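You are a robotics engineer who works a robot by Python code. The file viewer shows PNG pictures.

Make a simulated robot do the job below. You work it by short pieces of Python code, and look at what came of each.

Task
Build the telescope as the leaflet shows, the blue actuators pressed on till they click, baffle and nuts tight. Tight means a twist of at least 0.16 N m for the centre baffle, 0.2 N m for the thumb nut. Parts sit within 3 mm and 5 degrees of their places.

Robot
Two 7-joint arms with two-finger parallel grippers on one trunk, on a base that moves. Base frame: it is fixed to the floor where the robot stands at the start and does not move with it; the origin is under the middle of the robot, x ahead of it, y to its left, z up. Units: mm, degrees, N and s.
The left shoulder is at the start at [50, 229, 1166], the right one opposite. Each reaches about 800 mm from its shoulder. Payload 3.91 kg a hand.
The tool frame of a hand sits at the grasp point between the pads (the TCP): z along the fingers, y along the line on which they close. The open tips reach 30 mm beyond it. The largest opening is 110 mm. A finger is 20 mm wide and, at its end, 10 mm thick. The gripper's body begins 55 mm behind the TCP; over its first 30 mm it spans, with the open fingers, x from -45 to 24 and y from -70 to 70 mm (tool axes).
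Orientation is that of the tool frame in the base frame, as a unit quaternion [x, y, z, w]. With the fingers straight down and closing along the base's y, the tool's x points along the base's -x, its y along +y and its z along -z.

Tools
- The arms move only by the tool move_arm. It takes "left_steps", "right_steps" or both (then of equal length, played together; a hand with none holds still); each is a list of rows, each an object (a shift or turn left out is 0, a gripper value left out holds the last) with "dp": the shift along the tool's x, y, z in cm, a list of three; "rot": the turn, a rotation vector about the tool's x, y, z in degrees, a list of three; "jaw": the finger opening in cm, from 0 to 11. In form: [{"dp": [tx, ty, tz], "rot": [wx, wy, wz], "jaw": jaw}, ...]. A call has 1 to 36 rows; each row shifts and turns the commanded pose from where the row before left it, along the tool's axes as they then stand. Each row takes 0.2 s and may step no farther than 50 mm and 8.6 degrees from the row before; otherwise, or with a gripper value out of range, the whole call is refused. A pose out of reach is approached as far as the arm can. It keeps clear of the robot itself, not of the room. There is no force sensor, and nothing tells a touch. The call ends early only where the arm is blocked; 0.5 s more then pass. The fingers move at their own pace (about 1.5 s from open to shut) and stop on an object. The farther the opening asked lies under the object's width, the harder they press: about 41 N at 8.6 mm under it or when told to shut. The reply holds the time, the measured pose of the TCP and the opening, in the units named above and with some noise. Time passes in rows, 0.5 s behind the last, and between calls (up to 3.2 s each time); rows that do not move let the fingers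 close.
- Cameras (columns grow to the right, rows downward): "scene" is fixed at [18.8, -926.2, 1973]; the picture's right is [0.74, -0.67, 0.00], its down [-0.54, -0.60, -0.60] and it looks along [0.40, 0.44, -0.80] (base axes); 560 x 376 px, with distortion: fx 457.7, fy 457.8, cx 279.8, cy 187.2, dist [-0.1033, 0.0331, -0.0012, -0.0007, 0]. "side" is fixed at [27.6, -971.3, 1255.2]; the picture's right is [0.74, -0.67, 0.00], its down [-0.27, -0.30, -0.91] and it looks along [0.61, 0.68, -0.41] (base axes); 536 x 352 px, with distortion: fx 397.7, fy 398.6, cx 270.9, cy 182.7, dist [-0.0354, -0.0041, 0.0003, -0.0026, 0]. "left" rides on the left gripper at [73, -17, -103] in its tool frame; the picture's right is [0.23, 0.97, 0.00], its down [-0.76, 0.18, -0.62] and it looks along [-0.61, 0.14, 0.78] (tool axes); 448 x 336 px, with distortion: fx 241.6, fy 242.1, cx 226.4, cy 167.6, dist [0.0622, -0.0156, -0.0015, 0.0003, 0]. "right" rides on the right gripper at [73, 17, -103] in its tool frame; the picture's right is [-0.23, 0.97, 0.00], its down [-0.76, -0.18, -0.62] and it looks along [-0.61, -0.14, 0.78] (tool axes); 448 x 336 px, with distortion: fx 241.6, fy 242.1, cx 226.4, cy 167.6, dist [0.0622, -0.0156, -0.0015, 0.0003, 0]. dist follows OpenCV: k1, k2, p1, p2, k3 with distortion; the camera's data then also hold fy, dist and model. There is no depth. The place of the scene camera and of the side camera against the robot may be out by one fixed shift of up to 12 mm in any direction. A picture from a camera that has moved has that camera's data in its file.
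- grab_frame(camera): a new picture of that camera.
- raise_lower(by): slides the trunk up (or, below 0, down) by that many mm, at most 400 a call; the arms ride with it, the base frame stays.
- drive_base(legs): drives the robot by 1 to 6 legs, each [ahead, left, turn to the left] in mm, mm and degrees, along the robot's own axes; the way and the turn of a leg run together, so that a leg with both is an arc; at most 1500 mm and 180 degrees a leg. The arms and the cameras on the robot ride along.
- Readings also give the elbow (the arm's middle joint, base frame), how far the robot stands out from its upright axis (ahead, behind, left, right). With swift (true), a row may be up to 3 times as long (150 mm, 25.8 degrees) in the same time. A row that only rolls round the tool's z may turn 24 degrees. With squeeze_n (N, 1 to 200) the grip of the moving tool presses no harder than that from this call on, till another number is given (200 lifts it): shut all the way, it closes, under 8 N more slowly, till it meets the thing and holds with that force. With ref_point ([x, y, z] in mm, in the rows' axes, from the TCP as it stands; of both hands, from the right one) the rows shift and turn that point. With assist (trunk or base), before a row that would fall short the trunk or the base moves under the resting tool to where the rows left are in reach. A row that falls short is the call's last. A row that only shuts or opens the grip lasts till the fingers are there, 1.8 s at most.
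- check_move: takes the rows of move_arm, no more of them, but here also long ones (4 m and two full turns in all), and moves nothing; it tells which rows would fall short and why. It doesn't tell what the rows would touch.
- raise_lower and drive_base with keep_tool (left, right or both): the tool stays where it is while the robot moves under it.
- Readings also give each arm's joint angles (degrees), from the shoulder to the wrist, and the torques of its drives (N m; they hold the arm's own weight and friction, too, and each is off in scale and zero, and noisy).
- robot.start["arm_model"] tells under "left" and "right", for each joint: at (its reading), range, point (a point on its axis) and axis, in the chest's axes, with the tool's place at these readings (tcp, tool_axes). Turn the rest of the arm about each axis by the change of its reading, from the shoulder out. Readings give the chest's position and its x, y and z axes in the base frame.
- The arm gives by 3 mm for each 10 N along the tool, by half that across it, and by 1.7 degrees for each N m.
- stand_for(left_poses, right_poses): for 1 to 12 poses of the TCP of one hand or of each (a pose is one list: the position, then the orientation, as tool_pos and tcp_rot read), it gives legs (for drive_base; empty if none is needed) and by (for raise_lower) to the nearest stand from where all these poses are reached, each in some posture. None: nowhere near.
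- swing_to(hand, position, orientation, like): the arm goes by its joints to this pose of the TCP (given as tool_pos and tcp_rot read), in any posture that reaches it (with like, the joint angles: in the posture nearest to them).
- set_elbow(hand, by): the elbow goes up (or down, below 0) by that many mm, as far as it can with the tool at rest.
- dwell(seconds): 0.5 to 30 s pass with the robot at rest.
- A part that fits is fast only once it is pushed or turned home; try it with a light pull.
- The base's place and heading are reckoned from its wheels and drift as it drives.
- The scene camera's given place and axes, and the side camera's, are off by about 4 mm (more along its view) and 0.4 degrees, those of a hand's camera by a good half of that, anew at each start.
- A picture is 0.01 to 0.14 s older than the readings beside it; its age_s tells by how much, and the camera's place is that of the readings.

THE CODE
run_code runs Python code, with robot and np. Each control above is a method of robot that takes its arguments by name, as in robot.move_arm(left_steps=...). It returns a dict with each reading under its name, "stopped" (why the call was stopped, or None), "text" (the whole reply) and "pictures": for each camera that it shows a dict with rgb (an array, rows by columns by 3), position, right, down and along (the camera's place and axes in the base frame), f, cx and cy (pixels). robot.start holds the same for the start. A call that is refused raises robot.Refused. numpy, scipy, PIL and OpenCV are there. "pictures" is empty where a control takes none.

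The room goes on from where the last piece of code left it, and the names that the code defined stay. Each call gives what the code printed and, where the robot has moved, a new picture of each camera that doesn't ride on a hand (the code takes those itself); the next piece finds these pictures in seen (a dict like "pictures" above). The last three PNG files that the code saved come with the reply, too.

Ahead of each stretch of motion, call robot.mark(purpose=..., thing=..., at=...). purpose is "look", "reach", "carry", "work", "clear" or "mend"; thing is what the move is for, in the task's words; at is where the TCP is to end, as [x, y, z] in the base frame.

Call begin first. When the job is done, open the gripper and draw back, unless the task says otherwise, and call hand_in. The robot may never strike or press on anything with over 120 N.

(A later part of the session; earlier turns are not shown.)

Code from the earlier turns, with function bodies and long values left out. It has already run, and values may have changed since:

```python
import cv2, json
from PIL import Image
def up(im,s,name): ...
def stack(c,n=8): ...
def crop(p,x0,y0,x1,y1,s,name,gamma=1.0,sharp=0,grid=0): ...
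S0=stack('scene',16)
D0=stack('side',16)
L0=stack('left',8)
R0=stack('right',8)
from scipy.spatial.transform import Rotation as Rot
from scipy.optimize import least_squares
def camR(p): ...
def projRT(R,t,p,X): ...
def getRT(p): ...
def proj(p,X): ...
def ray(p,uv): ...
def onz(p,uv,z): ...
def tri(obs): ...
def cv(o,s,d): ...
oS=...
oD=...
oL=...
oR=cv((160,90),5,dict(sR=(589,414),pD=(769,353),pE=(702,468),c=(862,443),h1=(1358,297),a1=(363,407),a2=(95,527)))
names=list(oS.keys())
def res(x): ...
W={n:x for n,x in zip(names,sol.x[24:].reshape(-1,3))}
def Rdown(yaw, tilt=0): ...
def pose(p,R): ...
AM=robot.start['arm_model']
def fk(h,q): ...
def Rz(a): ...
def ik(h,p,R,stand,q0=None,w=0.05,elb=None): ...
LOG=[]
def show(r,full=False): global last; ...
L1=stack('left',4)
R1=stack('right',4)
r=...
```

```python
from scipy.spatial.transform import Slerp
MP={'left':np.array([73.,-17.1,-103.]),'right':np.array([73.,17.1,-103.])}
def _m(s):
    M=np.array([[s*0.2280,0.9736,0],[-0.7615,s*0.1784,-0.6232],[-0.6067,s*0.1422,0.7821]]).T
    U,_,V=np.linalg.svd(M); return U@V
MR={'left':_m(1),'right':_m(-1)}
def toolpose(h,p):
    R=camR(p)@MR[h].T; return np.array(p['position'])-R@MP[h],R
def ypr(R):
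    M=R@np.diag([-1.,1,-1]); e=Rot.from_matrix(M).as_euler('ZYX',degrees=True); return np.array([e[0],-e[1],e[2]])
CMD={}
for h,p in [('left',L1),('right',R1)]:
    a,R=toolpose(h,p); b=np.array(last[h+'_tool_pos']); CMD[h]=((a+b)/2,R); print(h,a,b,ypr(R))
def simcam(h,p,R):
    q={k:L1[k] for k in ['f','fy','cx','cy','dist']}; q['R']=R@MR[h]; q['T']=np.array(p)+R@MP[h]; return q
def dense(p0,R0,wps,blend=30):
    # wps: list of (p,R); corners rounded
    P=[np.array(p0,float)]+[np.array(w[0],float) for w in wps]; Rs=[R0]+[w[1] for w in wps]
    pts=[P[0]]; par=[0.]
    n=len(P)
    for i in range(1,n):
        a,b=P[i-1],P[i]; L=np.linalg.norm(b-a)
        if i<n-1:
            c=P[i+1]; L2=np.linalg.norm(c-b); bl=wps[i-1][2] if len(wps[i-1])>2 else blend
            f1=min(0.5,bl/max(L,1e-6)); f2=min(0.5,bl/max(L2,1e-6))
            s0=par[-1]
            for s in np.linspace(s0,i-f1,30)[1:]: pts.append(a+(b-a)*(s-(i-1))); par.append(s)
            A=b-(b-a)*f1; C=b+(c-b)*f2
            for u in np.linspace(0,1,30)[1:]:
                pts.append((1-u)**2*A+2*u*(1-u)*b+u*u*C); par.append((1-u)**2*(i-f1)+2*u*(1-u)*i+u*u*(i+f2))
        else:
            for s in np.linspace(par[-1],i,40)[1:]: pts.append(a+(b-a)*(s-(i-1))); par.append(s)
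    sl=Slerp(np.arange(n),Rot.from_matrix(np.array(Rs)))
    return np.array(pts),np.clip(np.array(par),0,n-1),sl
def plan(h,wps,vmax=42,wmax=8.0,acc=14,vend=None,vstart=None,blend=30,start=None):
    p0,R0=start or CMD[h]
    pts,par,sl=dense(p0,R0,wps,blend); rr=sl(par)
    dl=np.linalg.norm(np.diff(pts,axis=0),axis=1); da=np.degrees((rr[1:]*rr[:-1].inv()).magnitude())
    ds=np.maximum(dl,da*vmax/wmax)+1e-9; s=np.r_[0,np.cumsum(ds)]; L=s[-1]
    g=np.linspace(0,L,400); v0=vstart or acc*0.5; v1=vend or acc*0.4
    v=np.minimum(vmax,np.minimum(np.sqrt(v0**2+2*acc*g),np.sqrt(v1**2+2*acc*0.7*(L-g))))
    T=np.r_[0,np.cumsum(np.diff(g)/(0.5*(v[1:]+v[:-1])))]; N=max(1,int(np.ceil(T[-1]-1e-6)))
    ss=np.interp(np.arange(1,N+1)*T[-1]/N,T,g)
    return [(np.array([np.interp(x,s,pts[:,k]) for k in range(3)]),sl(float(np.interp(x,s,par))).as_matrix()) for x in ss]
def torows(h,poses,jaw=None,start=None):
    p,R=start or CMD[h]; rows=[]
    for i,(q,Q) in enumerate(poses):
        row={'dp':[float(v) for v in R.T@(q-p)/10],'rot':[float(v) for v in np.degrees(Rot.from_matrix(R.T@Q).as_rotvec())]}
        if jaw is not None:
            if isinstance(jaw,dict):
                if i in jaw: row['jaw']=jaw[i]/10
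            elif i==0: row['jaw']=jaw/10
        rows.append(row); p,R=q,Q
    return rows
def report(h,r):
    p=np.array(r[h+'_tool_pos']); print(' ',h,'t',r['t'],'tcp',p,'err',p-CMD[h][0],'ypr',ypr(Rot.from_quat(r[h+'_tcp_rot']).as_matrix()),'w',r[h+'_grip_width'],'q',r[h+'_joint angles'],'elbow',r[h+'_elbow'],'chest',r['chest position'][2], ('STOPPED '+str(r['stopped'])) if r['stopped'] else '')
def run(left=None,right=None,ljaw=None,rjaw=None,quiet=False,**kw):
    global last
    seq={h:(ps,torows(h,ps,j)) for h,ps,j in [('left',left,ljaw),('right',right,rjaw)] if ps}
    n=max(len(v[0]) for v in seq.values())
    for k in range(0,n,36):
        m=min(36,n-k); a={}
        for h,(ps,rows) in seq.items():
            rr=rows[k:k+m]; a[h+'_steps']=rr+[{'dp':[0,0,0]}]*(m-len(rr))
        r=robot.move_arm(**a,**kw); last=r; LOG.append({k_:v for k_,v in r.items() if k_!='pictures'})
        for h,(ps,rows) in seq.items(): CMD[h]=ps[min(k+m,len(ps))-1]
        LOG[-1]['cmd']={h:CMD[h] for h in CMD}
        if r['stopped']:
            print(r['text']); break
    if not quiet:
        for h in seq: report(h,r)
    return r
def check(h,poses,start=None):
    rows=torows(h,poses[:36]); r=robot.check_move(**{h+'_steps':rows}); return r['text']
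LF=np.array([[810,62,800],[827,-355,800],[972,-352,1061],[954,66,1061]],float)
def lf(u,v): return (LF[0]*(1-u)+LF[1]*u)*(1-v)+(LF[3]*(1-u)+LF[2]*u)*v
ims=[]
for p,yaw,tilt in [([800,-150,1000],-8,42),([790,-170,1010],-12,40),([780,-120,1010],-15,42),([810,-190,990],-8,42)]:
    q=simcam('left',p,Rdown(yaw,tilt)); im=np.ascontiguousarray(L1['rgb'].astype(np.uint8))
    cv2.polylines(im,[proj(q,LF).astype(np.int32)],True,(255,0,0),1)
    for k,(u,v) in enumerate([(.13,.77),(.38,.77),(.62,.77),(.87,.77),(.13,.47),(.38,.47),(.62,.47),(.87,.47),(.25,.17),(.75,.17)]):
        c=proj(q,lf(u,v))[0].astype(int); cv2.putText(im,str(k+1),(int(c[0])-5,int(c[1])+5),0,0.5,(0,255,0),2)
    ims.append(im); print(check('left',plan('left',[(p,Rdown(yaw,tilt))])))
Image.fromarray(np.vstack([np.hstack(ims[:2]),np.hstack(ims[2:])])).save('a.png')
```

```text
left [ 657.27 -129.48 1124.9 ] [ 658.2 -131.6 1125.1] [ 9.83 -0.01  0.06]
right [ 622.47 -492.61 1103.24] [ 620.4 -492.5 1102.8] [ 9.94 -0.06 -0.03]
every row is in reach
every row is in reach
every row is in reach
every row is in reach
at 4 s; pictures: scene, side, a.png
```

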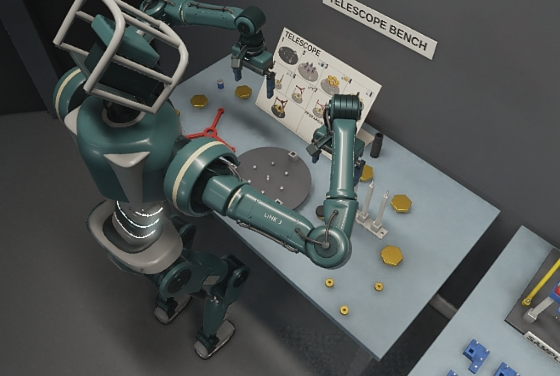

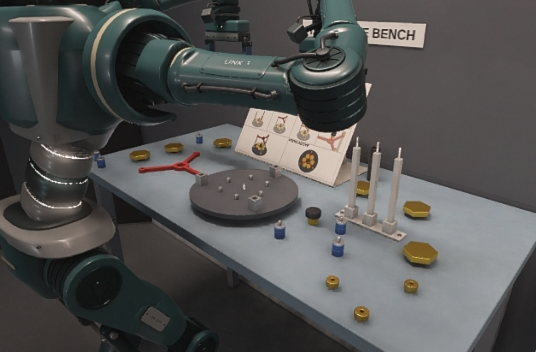

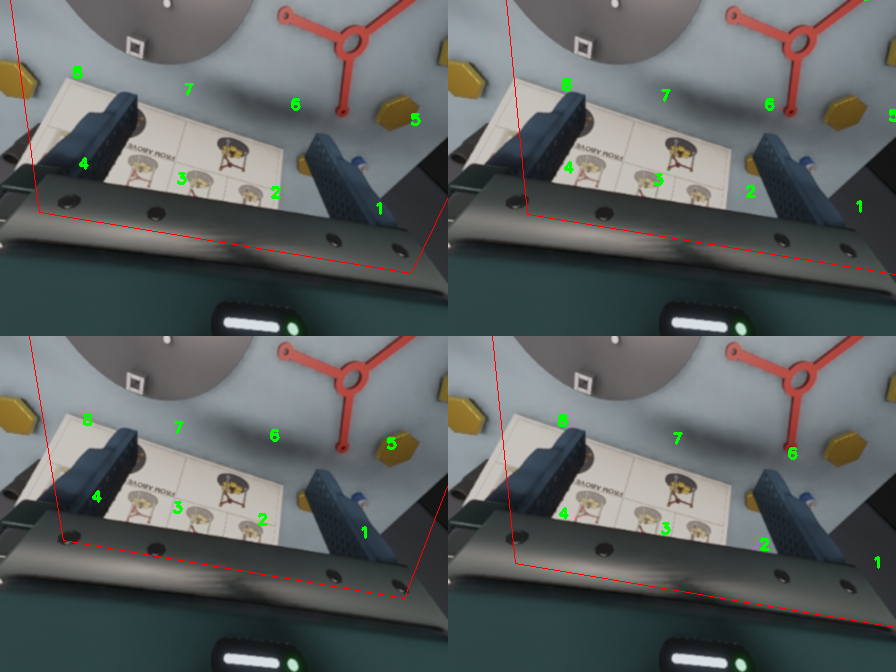

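```python
ims=[]
for p,yaw,tilt in [([790,-200,1020],-12,30),([790,-190,1000],-15,32),([775,-190,1000],-18,33),([800,-210,1030],-14,27)]:
    q=simcam('left',p,Rdown(yaw,tilt)); im=np.ascontiguousarray(L1['rgb'].astype(np.uint8))
    cv2.polylines(im,[proj(q,LF).astype(np.int32)],True,(255,0,0),1)
    for k,(u,v) in enumerate([(.13,.77),(.38,.77),(.62,.77),(.87,.77),(.13,.47),(.38,.47),(.62,.47),(.87,.47),(.25,.17),(.75,.17)]):
        c=proj(q,lf(u,v))[0].astype(int); cv2.putText(im,str(k+1),(int(c[0])-5,int(c[1])+5),0,0.5,(0,255,0),2)
    ims.append(im); print(check('left',plan('left',[(p,Rdown(yaw,tilt))])))
Image.fromarray(np.vstack([np.hstack(ims[:2]),np.hstack(ims[2:])])).save('a.png')
```

```text
every row is in reach
every row is in reach
every row is in reach
every row is in reach
at 4 s; pictures: scene, side, a.png
```

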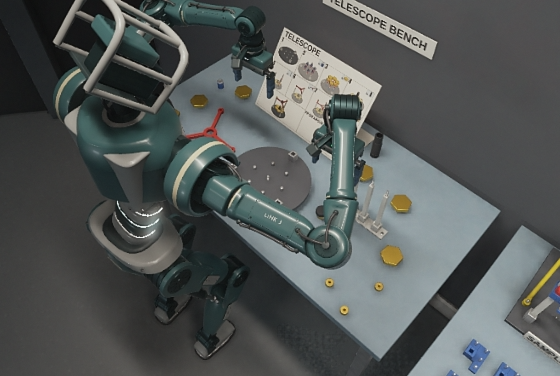

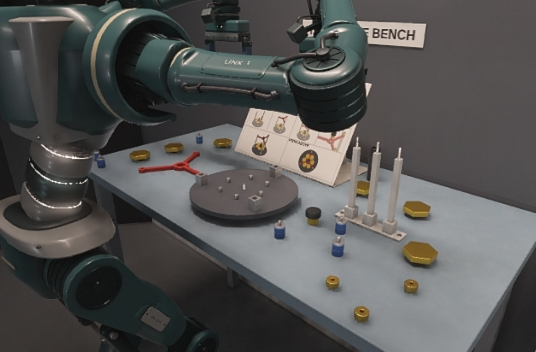

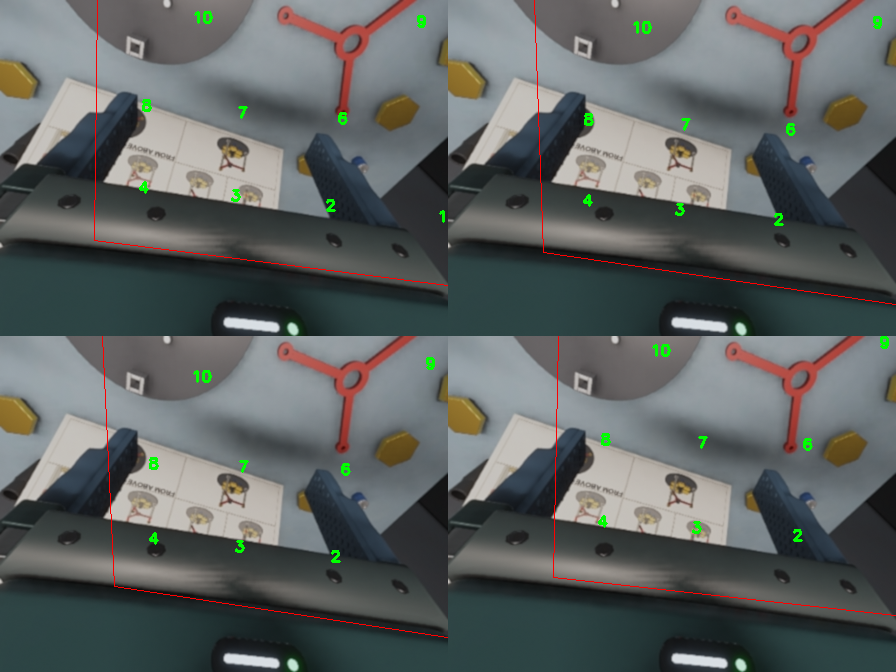

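```python
p=[760,-195,1045]; R=Rdown(-14,32)
q=simcam('left',p,R); print(proj(q,[lf(.62,.77),lf(.87,.77),lf(.87,.47),lf(.75,.17)]))
robot.mark(purpose='look',thing='leaflet',at=p)
r=run(left=plan('left',[(p,R)]))
L2=stack('left',12); print(toolpose('left',L2)[0],ypr(toolpose('left',L2)[1]))
im=crop(L2,60,0,448,225,4,None,sharp=1.0); Image.fromarray(im[::-1,::-1]).save('a.png')
```

```text
[[238.04 178.44]
 [158.31 171.43]
 [160.05 100.29]
 [203.42  20.82]]
  left t 5.9 tcp [ 759.9 -196.1 1045.7] err [-0.1 -1.1  0.7] ypr [-14.11  31.87  -0.4 ] w 110.2 q [100.6, -1.1, -94.8, 82.5, 72.6, -71.0, 64.6] elbow [558.8, 107.8, 1218.3] chest 1165.3 
[ 761.27 -195.4  1045.15] [-14.17  31.81  -0.01]
at 6 s; pictures: scene, side, a.png
```

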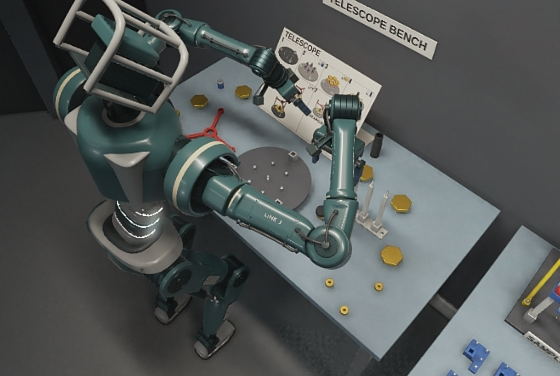

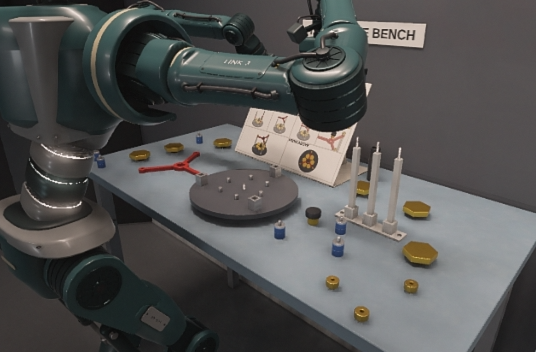

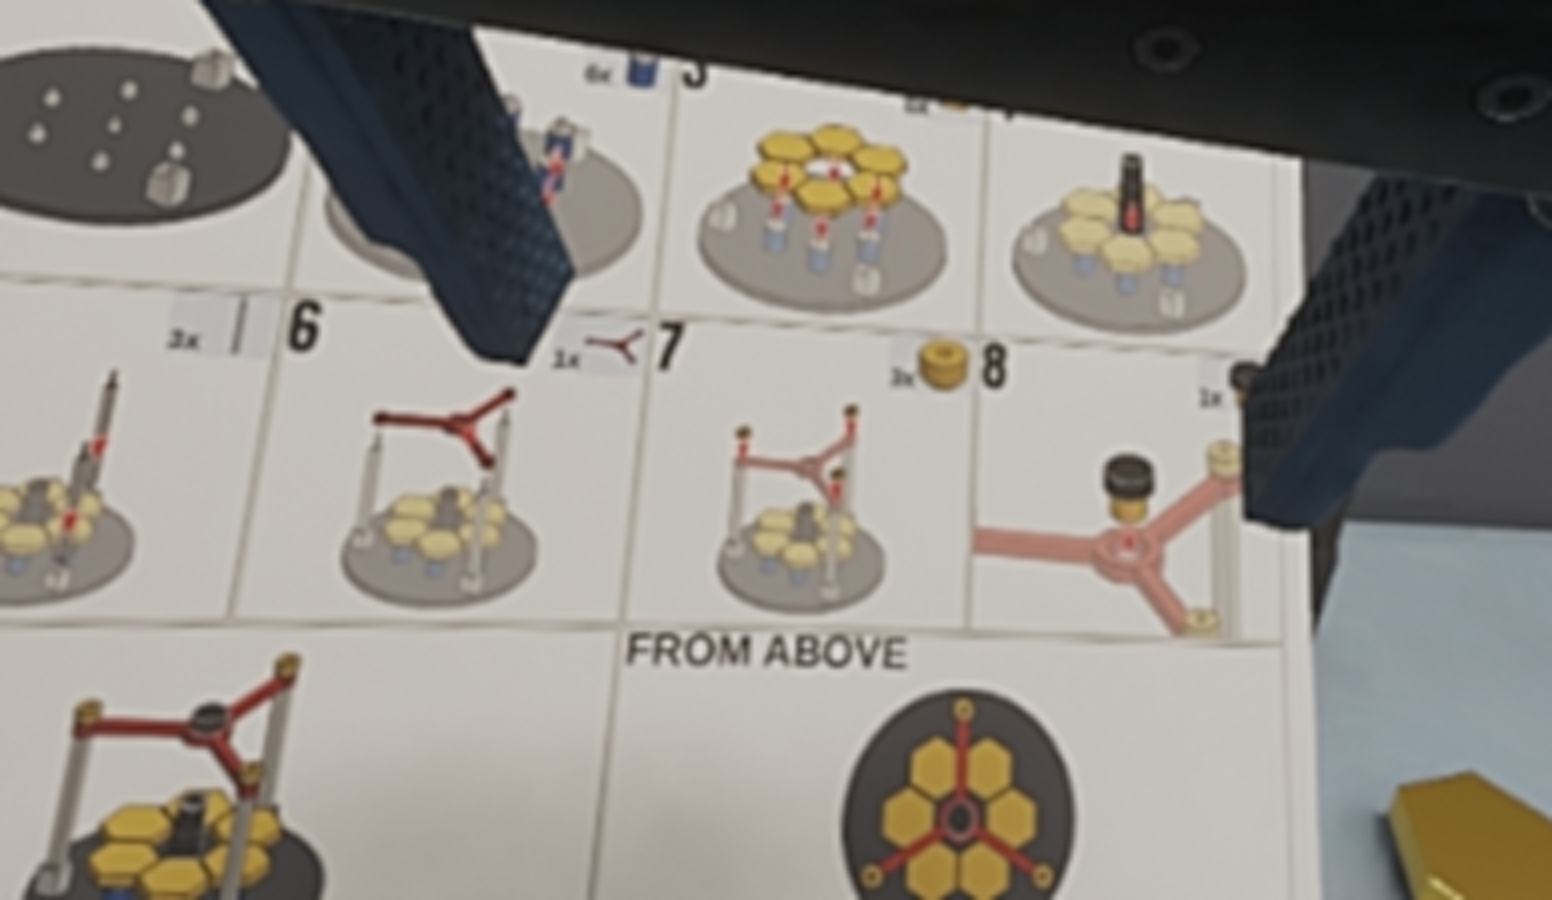

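```python
p=[772,228,885]
robot.mark(purpose='reach',thing='blue actuator',at=[772,228,838])
ps=plan('left',[([765,150,990],Rdown(0,5),80),([772,228,930],Rdown(0),40),(p,Rdown(0))]); print(len(ps),check('left',ps))
r=run(left=ps,ljaw=50)
V={}
def look(h,name=None,n=6):
    q=stack(h,n); q['h']=h; q['cmd']=CMD[h]; q['read']={k:v for k,v in last.items() if k!='pictures'}
    a,R=toolpose(h,q); q['tp']=a; q['tR']=R
    if name: V[name]=q
    return q
q=look('left','a6h'); print(q['tp'],ypr(q['tR']))
crop(q,0,0,448,250,3,'a.png',sharp=0.5,grid=20); crop(q,170,50,290,170,9,'b.png',sharp=0.5,grid=10)
```

```text
15 every row is in reach
  left t 9.2 tcp [771.4 226.2 884.2] err [-0.6 -1.8 -0.8] ypr [ 0.   -0.11  0.11] w 50.6 q [84.6, 34.9, -98.6, 60.5, 91.9, -77.8, 15.9] elbow [482.9, 287.0, 1138.5] chest 1165.1 
[772.76 226.79 884.35] [-0.14 -0.1  -0.07]
at 9 s; pictures: scene, side, a.png, b.png
```

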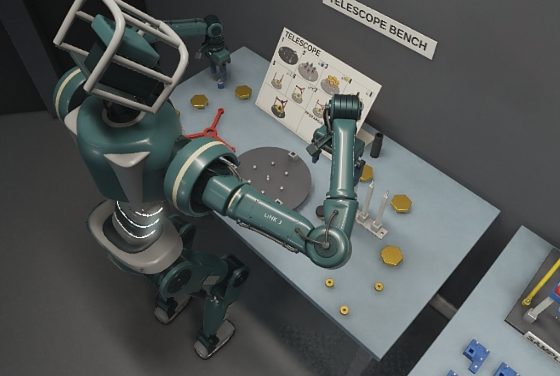

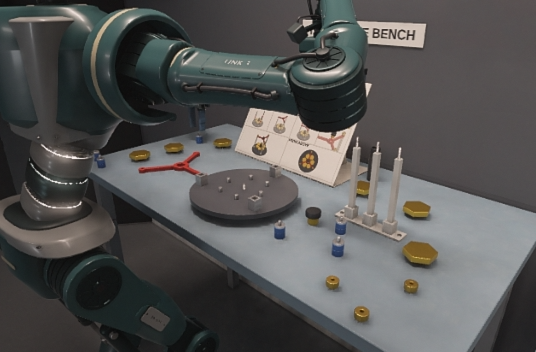

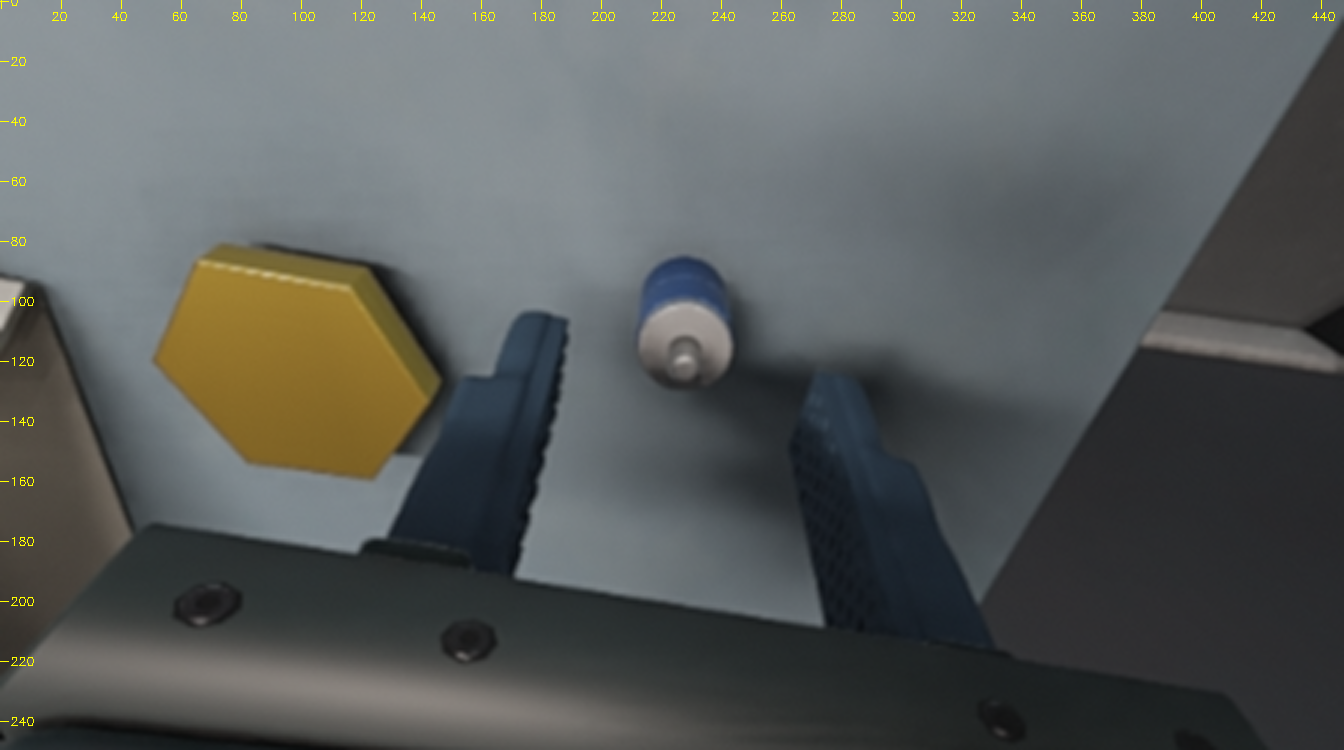

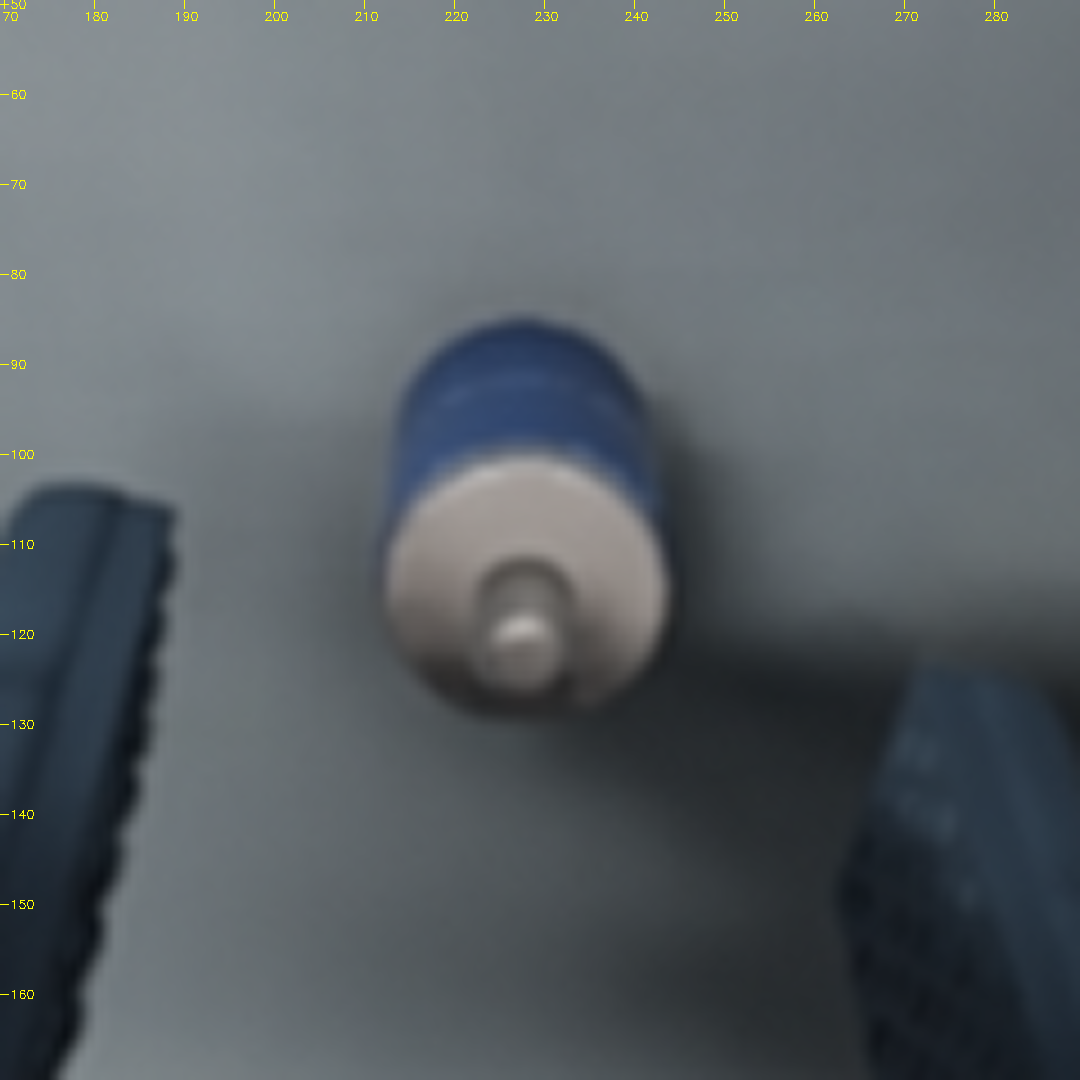

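```python
from scipy.ndimage import map_coordinates, gaussian_filter
CAL={'left':np.zeros(6),'right':np.zeros(6)}   # mount correction in tool axes (mm, deg)
def setcam(q,p=None,R=None,h=None):
    h=h or q['h']; c=CAL[h]
    if R is None: R=q['tR']
    if p is None: p=q['tp']
    o=dict(q); o['R']=R@Rot.from_rotvec(np.radians(c[3:])).as_matrix()@MR[h]; o['T']=np.array(p,float)+R@(MP[h]+c[:3]); return o
def intool(q,h=None): return setcam(q,np.zeros(3),np.eye(3),h)
def draw(q,curves,box=None,s=8,name='a.png',pts=None,gamma=1.0,pad=15):
    uv=[proj(q,c) for c in curves]
    if box is None:
        a=np.vstack(uv); H,Wd=q['rgb'].shape[:2]
        box=(max(0,int(a[:,0].min())-pad),max(0,int(a[:,1].min())-pad),min(Wd,int(a[:,0].max())+pad),min(H,int(a[:,1].max())+pad))
        s=max(2,min(12,int(1000/max(box[2]-box[0],box[3]-box[1]))))
    im=crop(q,*box,s,None,gamma=gamma,grid=10 if s>4 else 20)
    for u in uv:
        cv2.polylines(im,[np.round((u-box[:2]+0.5)*s*4).astype(np.int32)],False,(0,255,0),1,cv2.LINE_AA,2)
    if pts is not None:
        for u in pts: cv2.circle(im,tuple(int(v) for v in (u-box[:2]+0.5)*s),2,(255,0,0),-1)
    if name: Image.fromarray(im).save(name)
    return im
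def fingers(w):
    c=[]
    for s in (1,-1):
        c.append(np.array([[10,s*w/2,-30],[10,s*w/2,30],[-10,s*w/2,30],[-10,s*w/2,-30]],float))
        c.append(np.array([[10,s*w/2,30],[10,s*(w/2+10),30],[10,s*(w/2+10),10]],float))
    return c
draw(intool(L2,'left'),fingers(110.2),(80,70,370,220),5,'a.png')
draw(intool(V['a6h']),fingers(50.6),(140,70,320,220),7,'b.png',gamma=0.6)
draw(intool(R1,'right'),fingers(110),(80,70,370,220),5,'c.png')
```

```text
at 9 s; pictures: a.png, b.png, c.png
```

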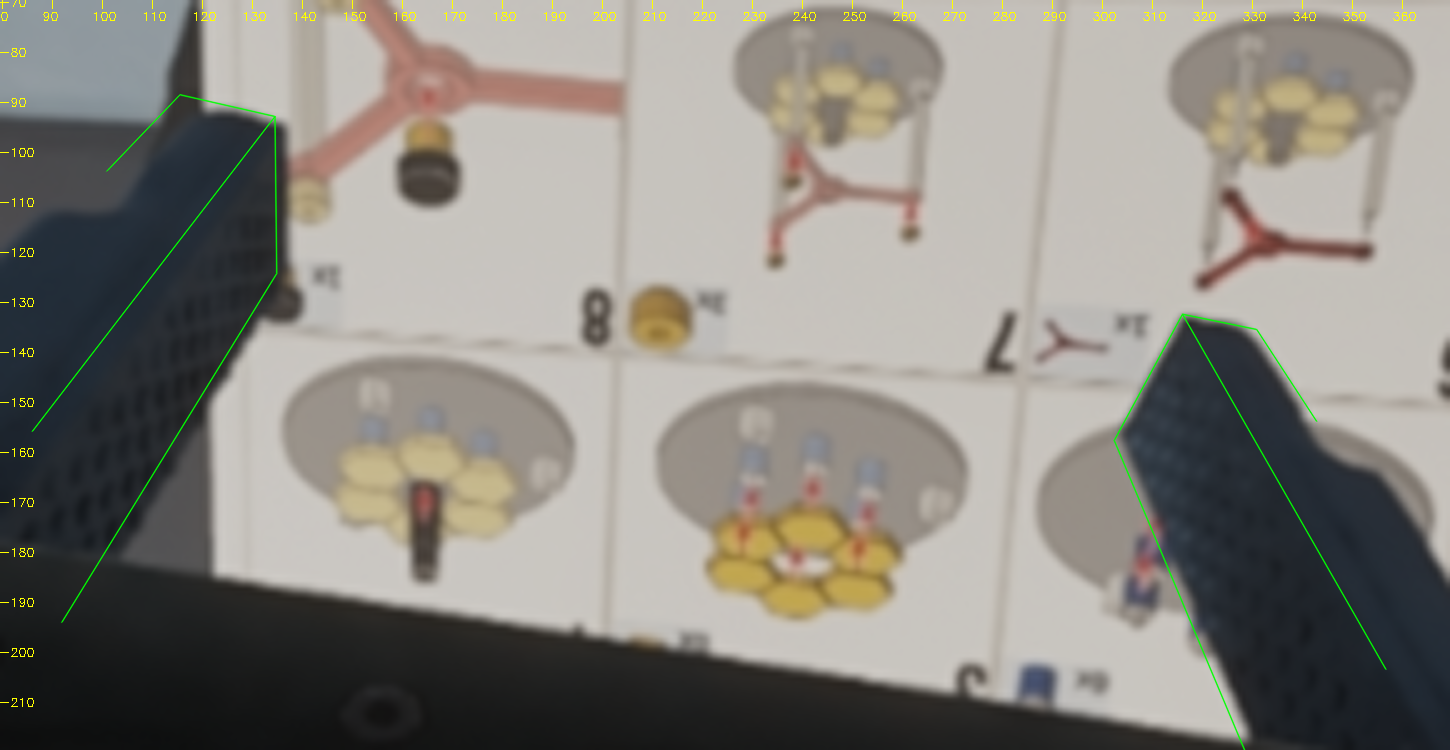

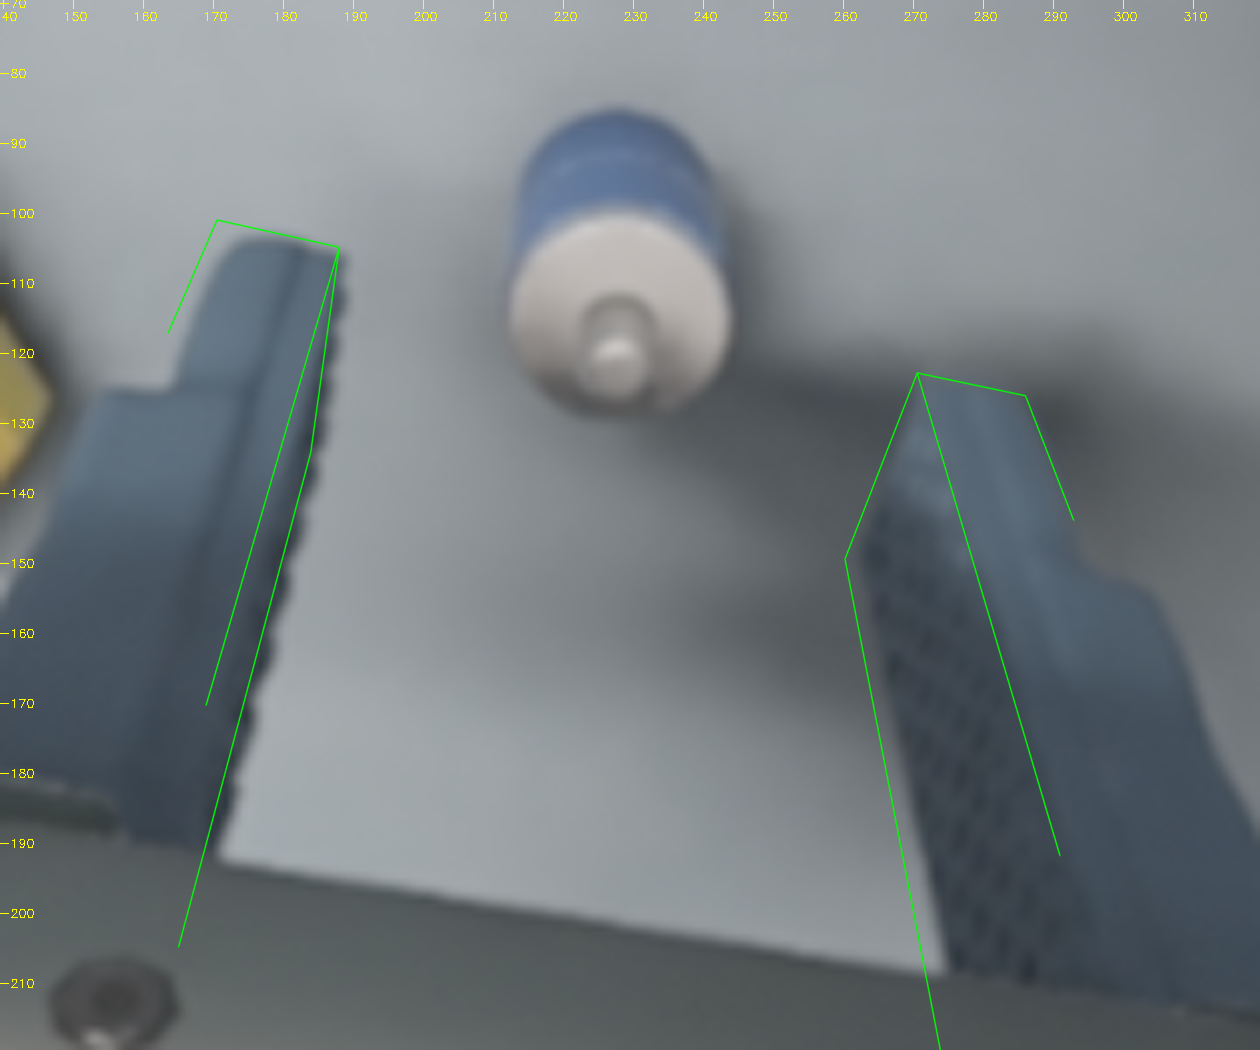

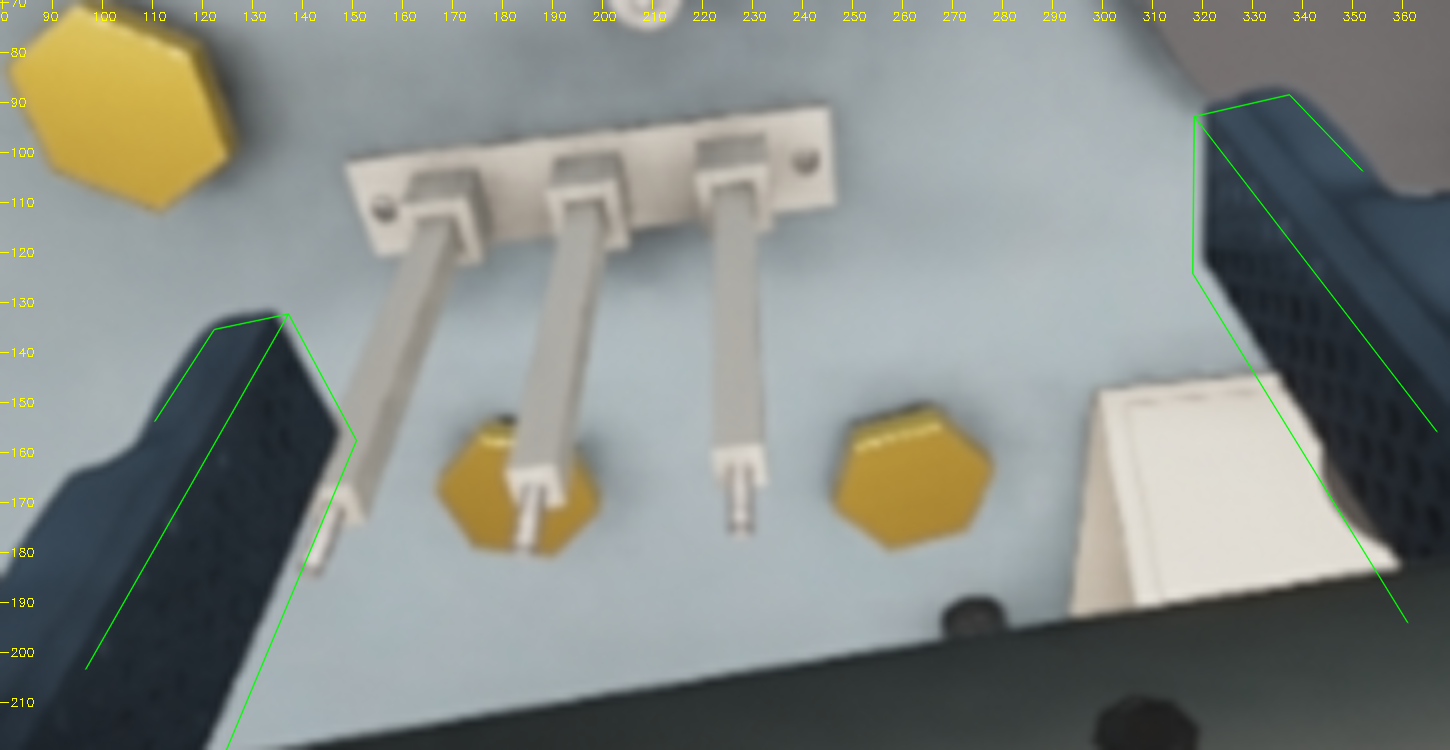

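```python
def circ(c,r,a0=0,a1=360,n=None):
    n=n or max(6,int(abs(a1-a0)/7.5)+1); a=np.radians(np.linspace(a0,a1,n)); return np.c_[c[0]+r*np.cos(a),c[1]+r*np.sin(a),a*0+c[2]]
def seg(a,b,n=10,m=0.12):
    t=np.linspace(m,1-m,n)[:,None]; return np.array(a,float)*(1-t)+np.array(b,float)*t
def findedges(q,uvs,rad,wc=None,sig=0.5):
    key='_g%s'%sig
    if key not in q: q[key]=[gaussian_filter(q['rgb'][:,:,k],sig) for k in range(3)]
    G=q[key]; U=np.vstack(uvs); T=np.vstack([np.gradient(u,axis=0) for u in uvs]); T/=np.linalg.norm(T,axis=1)[:,None]+1e-9
    N=np.c_[-T[:,1],T[:,0]]; d=np.arange(-rad-0.5,rad+0.51,0.1)
    prof=0
    for o in (-0.6,0,0.6):
        X=U[:,None,:]+N[:,None,:]*d[None,:,None]+o*T[:,None,:]
        prof=prof+np.stack([map_coordinates(g,[X[...,1],X[...,0]],order=3,mode='nearest') for g in G],-1)/3
    gr=np.gradient(prof,0.1,axis=1)
    g=np.linalg.norm(gr,axis=2) if wc is None else np.abs(gr@np.array(wc))
    pk=(g[:,1:-1]>=g[:,:-2])&(g[:,1:-1]>=g[:,2:])
    sc=np.where(pk,g[:,1:-1]*np.exp(-0.5*(d[1:-1]/(rad*0.9))**2),0); k=sc.argmax(1)+1; i=np.arange(len(U))
    ok=pk[i,k-1]; H,Wd=G[0].shape
    ok&=(U[:,0]>2)&(U[:,0]<Wd-3)&(U[:,1]>1)&(U[:,1]<H-3)
    return U+N*d[k][:,None],N,np.where(ok,g[i,k],0)
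def efit(items,x0,prior=None,rads=(3,2,1.2,1.0),gmin=4,wc=None,verbose=True,fs=0.2):
    # items: list of (q, f) with f(x)-> list of uv curves
    x=np.array(x0,float)
    for rad in rads:
        E=[findedges(q,f(x),rad,wc) for q,f in items]
        def r_(y):
            o=[(np.sum((np.vstack(f(y))-e[0])*e[1],1)*np.clip((e[2]-gmin)/(2*gmin),0,1)**.5) for (q,f),e in zip(items,E)]
            return np.concatenate(o)
        def rr(y):
            r=r_(y); r=np.sign(r)*np.sqrt(np.log1p((r/fs)**2))
            return np.r_[r,(y-x0)/np.array(prior,float)] if prior is not None else r
        if rad==rads[0]:
            s=least_squares(lambda y:np.r_[r_(y),fs*(y-x0)/np.array(prior,float)] if prior is not None else r_(y),x,loss='soft_l1',f_scale=0.5,x_scale='jac'); x=s.x
        s=least_squares(rr,x,x_scale='jac'); x=s.x
    r=r_(x); r=r[r!=0]
    if verbose:
        try: sd=np.sqrt(np.diag(np.linalg.inv(s.jac.T@s.jac)))
        except: sd=None
        print('fit',x,'sd',sd,'n',len(r),'med',round(float(np.median(np.abs(r))),2))
    return x,[e[0][e[2]>gmin] for e in E]
def fing_edges(w,hw,b):
    c=[]
    for s in (1,-1):
        y=s*(w/2+b)
        c+= [seg([hw,y,30-b],[-hw,y,30-b],12),seg([-hw,y,30-b],[-hw,y,-12],20,0.05),seg([hw,y,30-b],[hw,y+s*5,30-b],6,0.2)]
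    return c
def mk(q,h,w):
    def f(x):
        CAL[h]=x[:6]; c=intool(q,h); return [proj(c,e) for e in fing_edges(w,x[6],x[7])]
    return (q,f)
x,E=efit([mk(L2,'left',110.2),mk(L0,'left',110.2),mk(L1,'left',110.2),mk(V['a6h'],'left',50.6)],np.r_[np.zeros(6),10,0],[1.5,1.5,1.5,.2,.2,.2,.5,.3]); CAL['left']=x[:6].copy(); xl=x
draw(intool(L2,'left'),fing_edges(110.2,x[6],x[7]),(80,70,370,220),5,'a.png',E[0])
x,E=efit([mk(R0,'right',110),mk(R1,'right',110)],np.r_[np.zeros(6),xl[6:]],[1.5,1.5,1.5,.2,.2,.2,.2,.1]); CAL['right']=x[:6].copy()
draw(intool(R1,'right'),fing_edges(110,x[6],x[7]),(80,70,370,220),5,'b.png',E[1])
```

```text
fit [ 1.33 -1.62 -2.58 -0.2  -0.1   0.12  9.56  0.44] sd [0.21 0.14 0.21 0.04 0.09 0.03 0.03 0.04] n 298 med 0.1
fit [-1.65 -0.75  1.78 -0.2  -0.29 -0.08  9.54  0.48] sd [0.24 0.19 0.35 0.05 0.1  0.05 0.03 0.1 ] n 151 med 0.09
at 9 s; pictures: a.png, b.png
```

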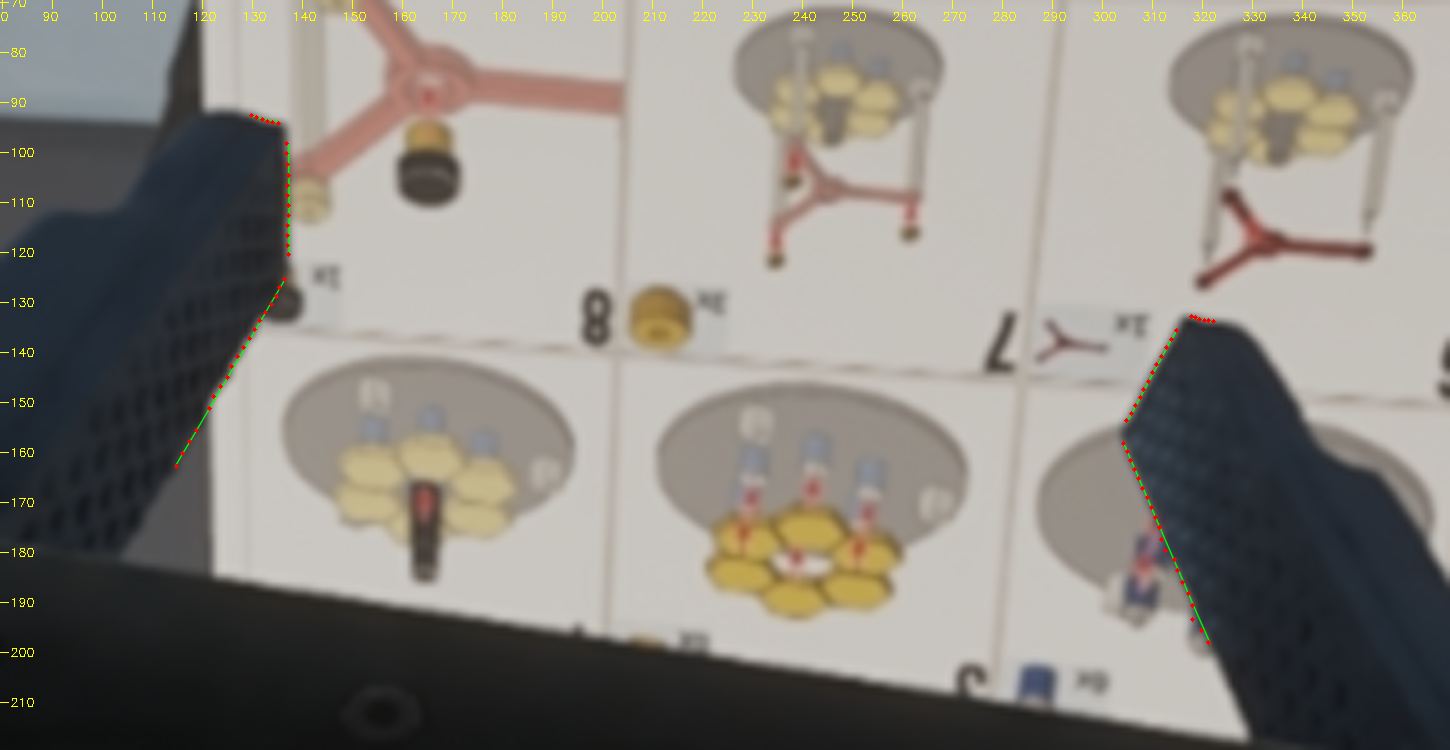

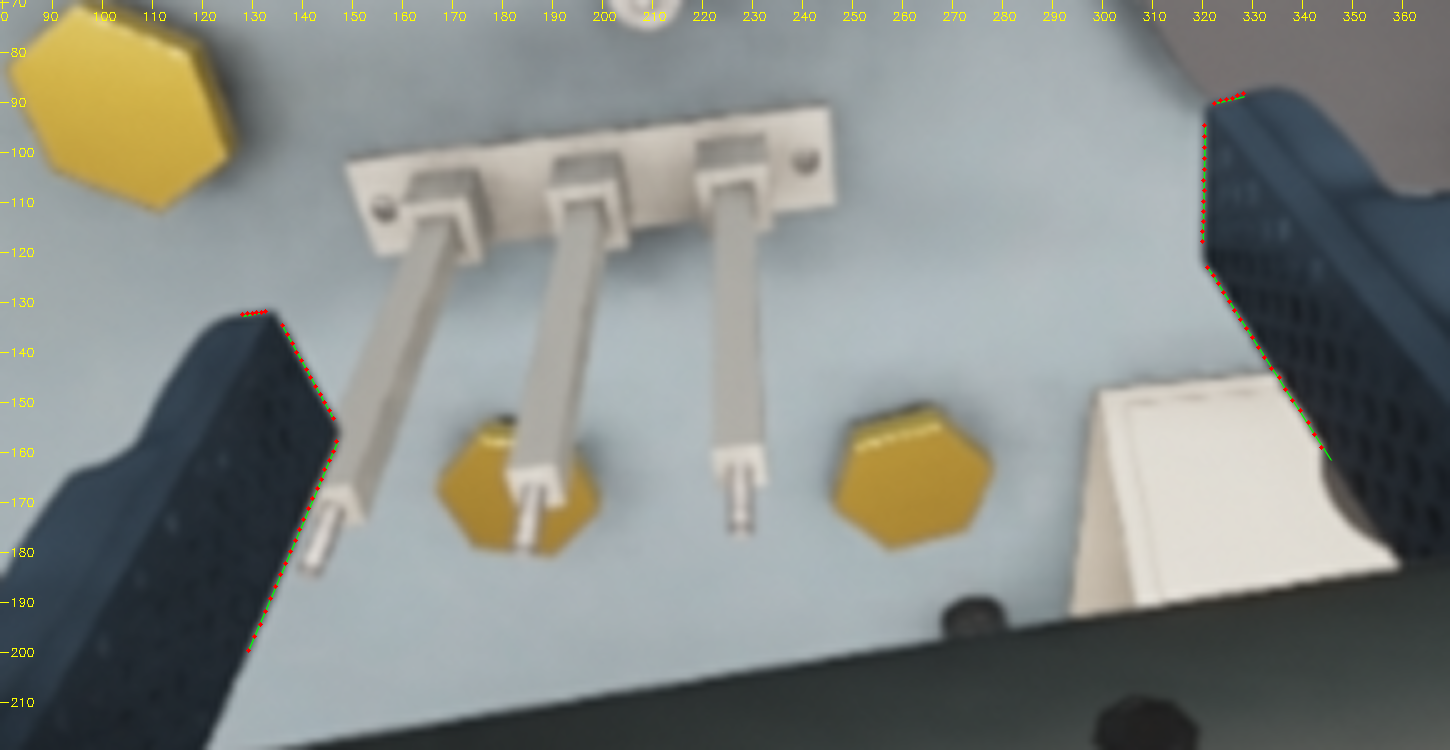

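```python
def prep(q,h,rd):
    q['h']=h; q.pop('R',None); q.pop('T',None); a,R=toolpose(h,q); q['tp']=a; q['tR']=R; q['tm']=(a+np.array(rd))/2
prep(L0,'left',robot.start['left_tool_pos']); prep(R0,'right',robot.start['right_tool_pos'])
prep(L1,'left',[658.2,-131.6,1125.1]); prep(R1,'right',[620.4,-492.5,1102.8]); prep(L2,'left',[759.9,-196.1,1045.7]); prep(V['a6h'],'left',[771.4,226.2,884.2])
def wcam(q): return setcam(q,q['tm'])
oL1=cv((0,0),3,dict(sF=(405,142),pA=(501,9),h1=(856,47),hc=(1054,128),h3=(1028,335),m5=(1195,341)))
oR1=cv((0,0),3,dict(n3=(147,61),a2=(491,35),a3=(626,207),sec=(764,163),m1=(309,275),r1=(723,307),r2=(470,335),t1=(685,526),t2=(555,536),t3=(425,550),m3=(788,499),m2=(550,506),pE=(1104,40),pF=(1145,166),pA=(1290,145),sF=(1190,304)))
oA=dict(a6=(227.3,122.3),m6=(98.3,121.7))
for p in (S0,D0): p.pop('R',None); p.pop('T',None)
views=[(S0,oS,8,0.4),(D0,oD,8,0.4),(wcam(L0),oL,.7,0.12),(wcam(R0),oR,.7,0.12),(wcam(L1),oL1,.7,0.12),(wcam(R1),oR1,.7,0.12),(wcam(V['a6h']),oA,.7,0.12)]
nv=len(views)
def res(x):
    r=[];X=x[6*nv+3:].reshape(-1,3); dr=x[6*nv:6*nv+3]
    for i,(p,o,st,sr) in enumerate(views):
        R,t=getRT(p)
        if i<4: R=Rz(dr[2])@R; t=Rz(dr[2])@t+[dr[0],dr[1],0]
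        R=Rot.from_rotvec(np.radians(x[6*i+3:6*i+6])).as_matrix()@R; t=t+x[6*i:6*i+3]
        idx=[names.index(n) for n in o]
        r.append(((projRT(R,t,p,X[idx])-np.array(list(o.values())))/0.3).ravel())
        r.append(x[6*i:6*i+3]/st); r.append(x[6*i+3:6*i+6]/sr)
        RT[i]=(R,t)
    r.append(dr/[4,4,0.5])
    return np.concatenate(r)
RT={}
sol=least_squares(res,np.r_[np.zeros(6*nv+3),np.array([W[n] for n in names]).ravel()],loss='soft_l1'); res(sol.x)
print(sol.x[:6*nv].reshape(nv,6),sol.x[6*nv:6*nv+3],np.std(sol.fun))
W={n:x for n,x in zip(names,sol.x[6*nv+3:].reshape(-1,3))}
for n in names: print(n,W[n],end='; ')
S0['R'],S0['T']=RT[0]; D0['R'],D0['T']=RT[1]
def facing(c,P):
    d=c['T']-np.asarray(P); return np.degrees(np.arctan2(d[1],d[0]))
def cyl_curves(c,P,r,hh,top=(0,360),rt=None,bot=80,sides=True):
    a=facing(c,P); P=np.asarray(P,float); T=P+[0,0,hh]
    D=np.hypot(*(c['T']-P)[:2]); al=np.degrees(np.arccos(min(1,r/D)))
    cs=[circ(T,rt or r,a+top[0],a+top[1])]
    if bot: cs.append(circ(P,r,a-min(bot,al),a+min(bot,al)))
    if sides:
        for s in (1,-1):
            e=r*np.array([np.cos(np.radians(a+s*al)),np.sin(np.radians(a+s*al)),0]); cs.append(seg(P+e,T+e,8))
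    return cs
c=wcam(V['a6h'])
f=lambda x:[proj(c,e) for e in cyl_curves(c,x[:3],x[3],x[4],(-100,100),x[5])]
x,E=efit([(c,f)],[774,228,800,11,27,11],[10,10,0.05,1,5,1])
draw(c,cyl_curves(c,x[:3],x[3],x[4],rt=x[5])+[circ([x[0],x[1],800+x[4]],4),circ([x[0],x[1],836],3)],pts=E[0]);
```

```text
[[ 16.03 -12.66   6.76   0.03  -0.02   0.2 ]
 [  9.01  -8.64  -3.23   0.21   0.21   0.13]
 [  0.04  -0.14  -0.3   -0.03   0.03  -0.25]
 [ -0.11   0.21   0.06  -0.03  -0.01   0.07]
 [  0.17  -0.27   0.16  -0.1   -0.02  -0.05]
 [ -0.1    0.12  -0.11   0.06  -0.    -0.02]
 [ -0.11   0.17   0.15  -0.01  -0.01   0.04]] [ 1.43 -1.27  0.1 ] 0.6645330901411388
pA [ 650.35 -219.85  841.65]; pB [ 595.1  -194.11  841.59]; pC [ 545.54 -227.81  842.56]; pD [ 549.77 -288.38  842.4 ]; pE [ 603.42 -314.74  842.91]; pF [ 653.9  -280.36  842.22]; c [ 600.34 -254.2   845.14]; sL [ 536.06 -158.99  859.54]; sF [ 714.46 -246.31  858.95]; sR [ 548.85 -357.5   859.19]; h1 [603.23 -61.74 808.01]; h2 [492.2  103.29 810.43]; h3 [691.83 116.41 808.69]; hc [595.15  51.52 809.97]; a4 [418.04 229.31 835.42]; a5 [428.44 303.11 837.83]; a6 [778.56 227.88 833.78]; m4 [535.23 209.92 821.43]; m5 [655.41 201.12 822.24]; m6 [808.49 132.57 819.65]; a1 [ 546.45 -442.38  836.52]; a2 [ 586.46 -568.93  835.83]; a3 [ 657.4  -519.49  835.39]; n1 [ 499.15 -629.56  813.82]; n2 [ 471.14 -712.88  814.45]; n3 [ 592.64 -729.63  813.26]; sec [ 642.63 -452.28  831.45]; t1 [ 726.21 -495.78  995.51]; t2 [ 728.69 -545.85  995.04]; t3 [ 731.9  -596.22  995.78]; baf [ 957.97 -395.11  892.45]; m1 [ 687.9  -691.45  822.21]; m2 [ 852.07 -592.13  820.89]; m3 [ 856.52 -431.84  821.49]; r1 [ 724.04 -471.68  804.57]; r2 [ 733.05 -621.01  804.92]; fit [776.18 227.5  800.    11.8   28.07  11.33] sd [0.1  0.04 0.05 0.07 0.29 0.06] n 63 med 0.1
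at 9 s; pictures: a.png
```

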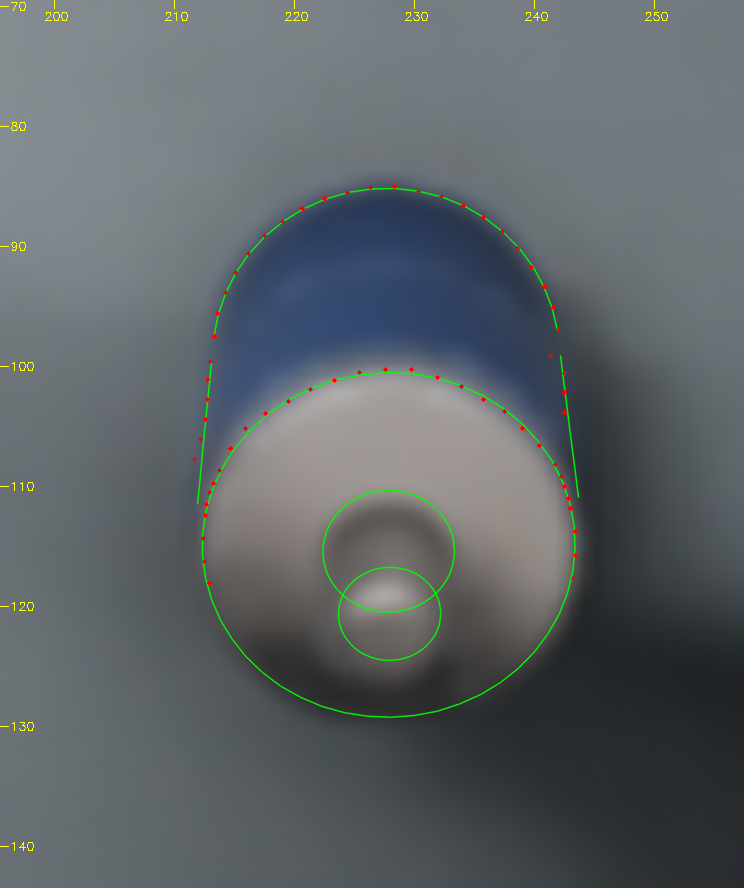

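```python
def look(h,name=None,n=6):
    q=stack(h,n); q['cmd']=CMD[h]; q['read']={k:v for k,v in last.items() if k!='pictures'}
    prep(q,h,last[h+'_tool_pos']); q['w']=last[h+'_grip_width']
    if name: V[name]=q
    return q
def hold(h,n=1): return [CMD[h]]*n
def arm(h,ps,jaw=None,**kw):
    return run(left=ps,ljaw=jaw,**kw) if h=='left' else run(right=ps,rjaw=jaw,**kw)
def grasp(h,tgt,R=None,jaw=0,via=None,**kw):
    R=CMD[h][1] if R is None else R; tgt=np.array(tgt,float); p0=CMD[h][0]
    mid=np.r_[tgt[:2],tgt[2]+(p0[2]-tgt[2])*0.6]
    ps=plan(h,[(mid,R,15),(tgt,R)],vmax=25,acc=10)
    ps=ps+[ps[-1]]*2
    return arm(h,ps,{len(ps)-1:jaw},**kw)
q=V['a6h']; off=q['cmd'][0]-q['tm']; print(off)
tgt=np.array([776.2,227.5,838])+off
robot.mark(purpose='reach',thing='blue actuator',at=[float(v) for v in tgt])
r=grasp('left',tgt)
q=look('left','a6g'); print(q['tp'],q['tm'],ypr(q['tR']))
def toolfit_cyl(q,z0,r,hh,rt,prior,top=(-60,60),bot=55,name='a.png',x0=(0,0),h=None):
    # in a frame at the TCP, z up, x away from the camera
    c=setcam(q,np.zeros(3),Rdown(0),h)
    f=lambda x:[proj(c,e) for e in cyl_curves(c,x[:3],x[3],x[4],top,x[5],bot,False)]
    x,E=efit([(c,f)],[x0[0],x0[1],z0,r,hh,rt],prior)
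    if name: draw(c,cyl_curves(c,x[:3],x[3],x[4],rt=x[5]),pts=E[0],name=name,gamma=0.7)
    return x
x=toolfit_cyl(q,-38,11.8,28,11.33,[5,5,0.05,1,5,1])
crop(q,120,30,340,230,5,'b.png',gamma=0.7,grid=10);
```

```text
[-0.08  1.51  0.72]
  left t 11.1 tcp [774.7 227.5 838.2] err [-1.42 -1.51 -0.52] ypr [ 0.   -0.11  0.11] w 22.5 q [80.5, 31.8, -100.4, 54.7, 92.3, -72.9, 13.4] elbow [491.4, 274.4, 1116.4] chest 1165.4 
[776.54 228.57 838.76] [775.62 228.03 838.48] [0.   0.02 0.09]
fit [ -0.15  -0.15 -38.    11.59  27.65  10.65] sd [0.31 0.08 0.05 0.28 0.59 0.16] n 32 med 0.08
at 11 s; pictures: scene, side, a.png, b.png
```

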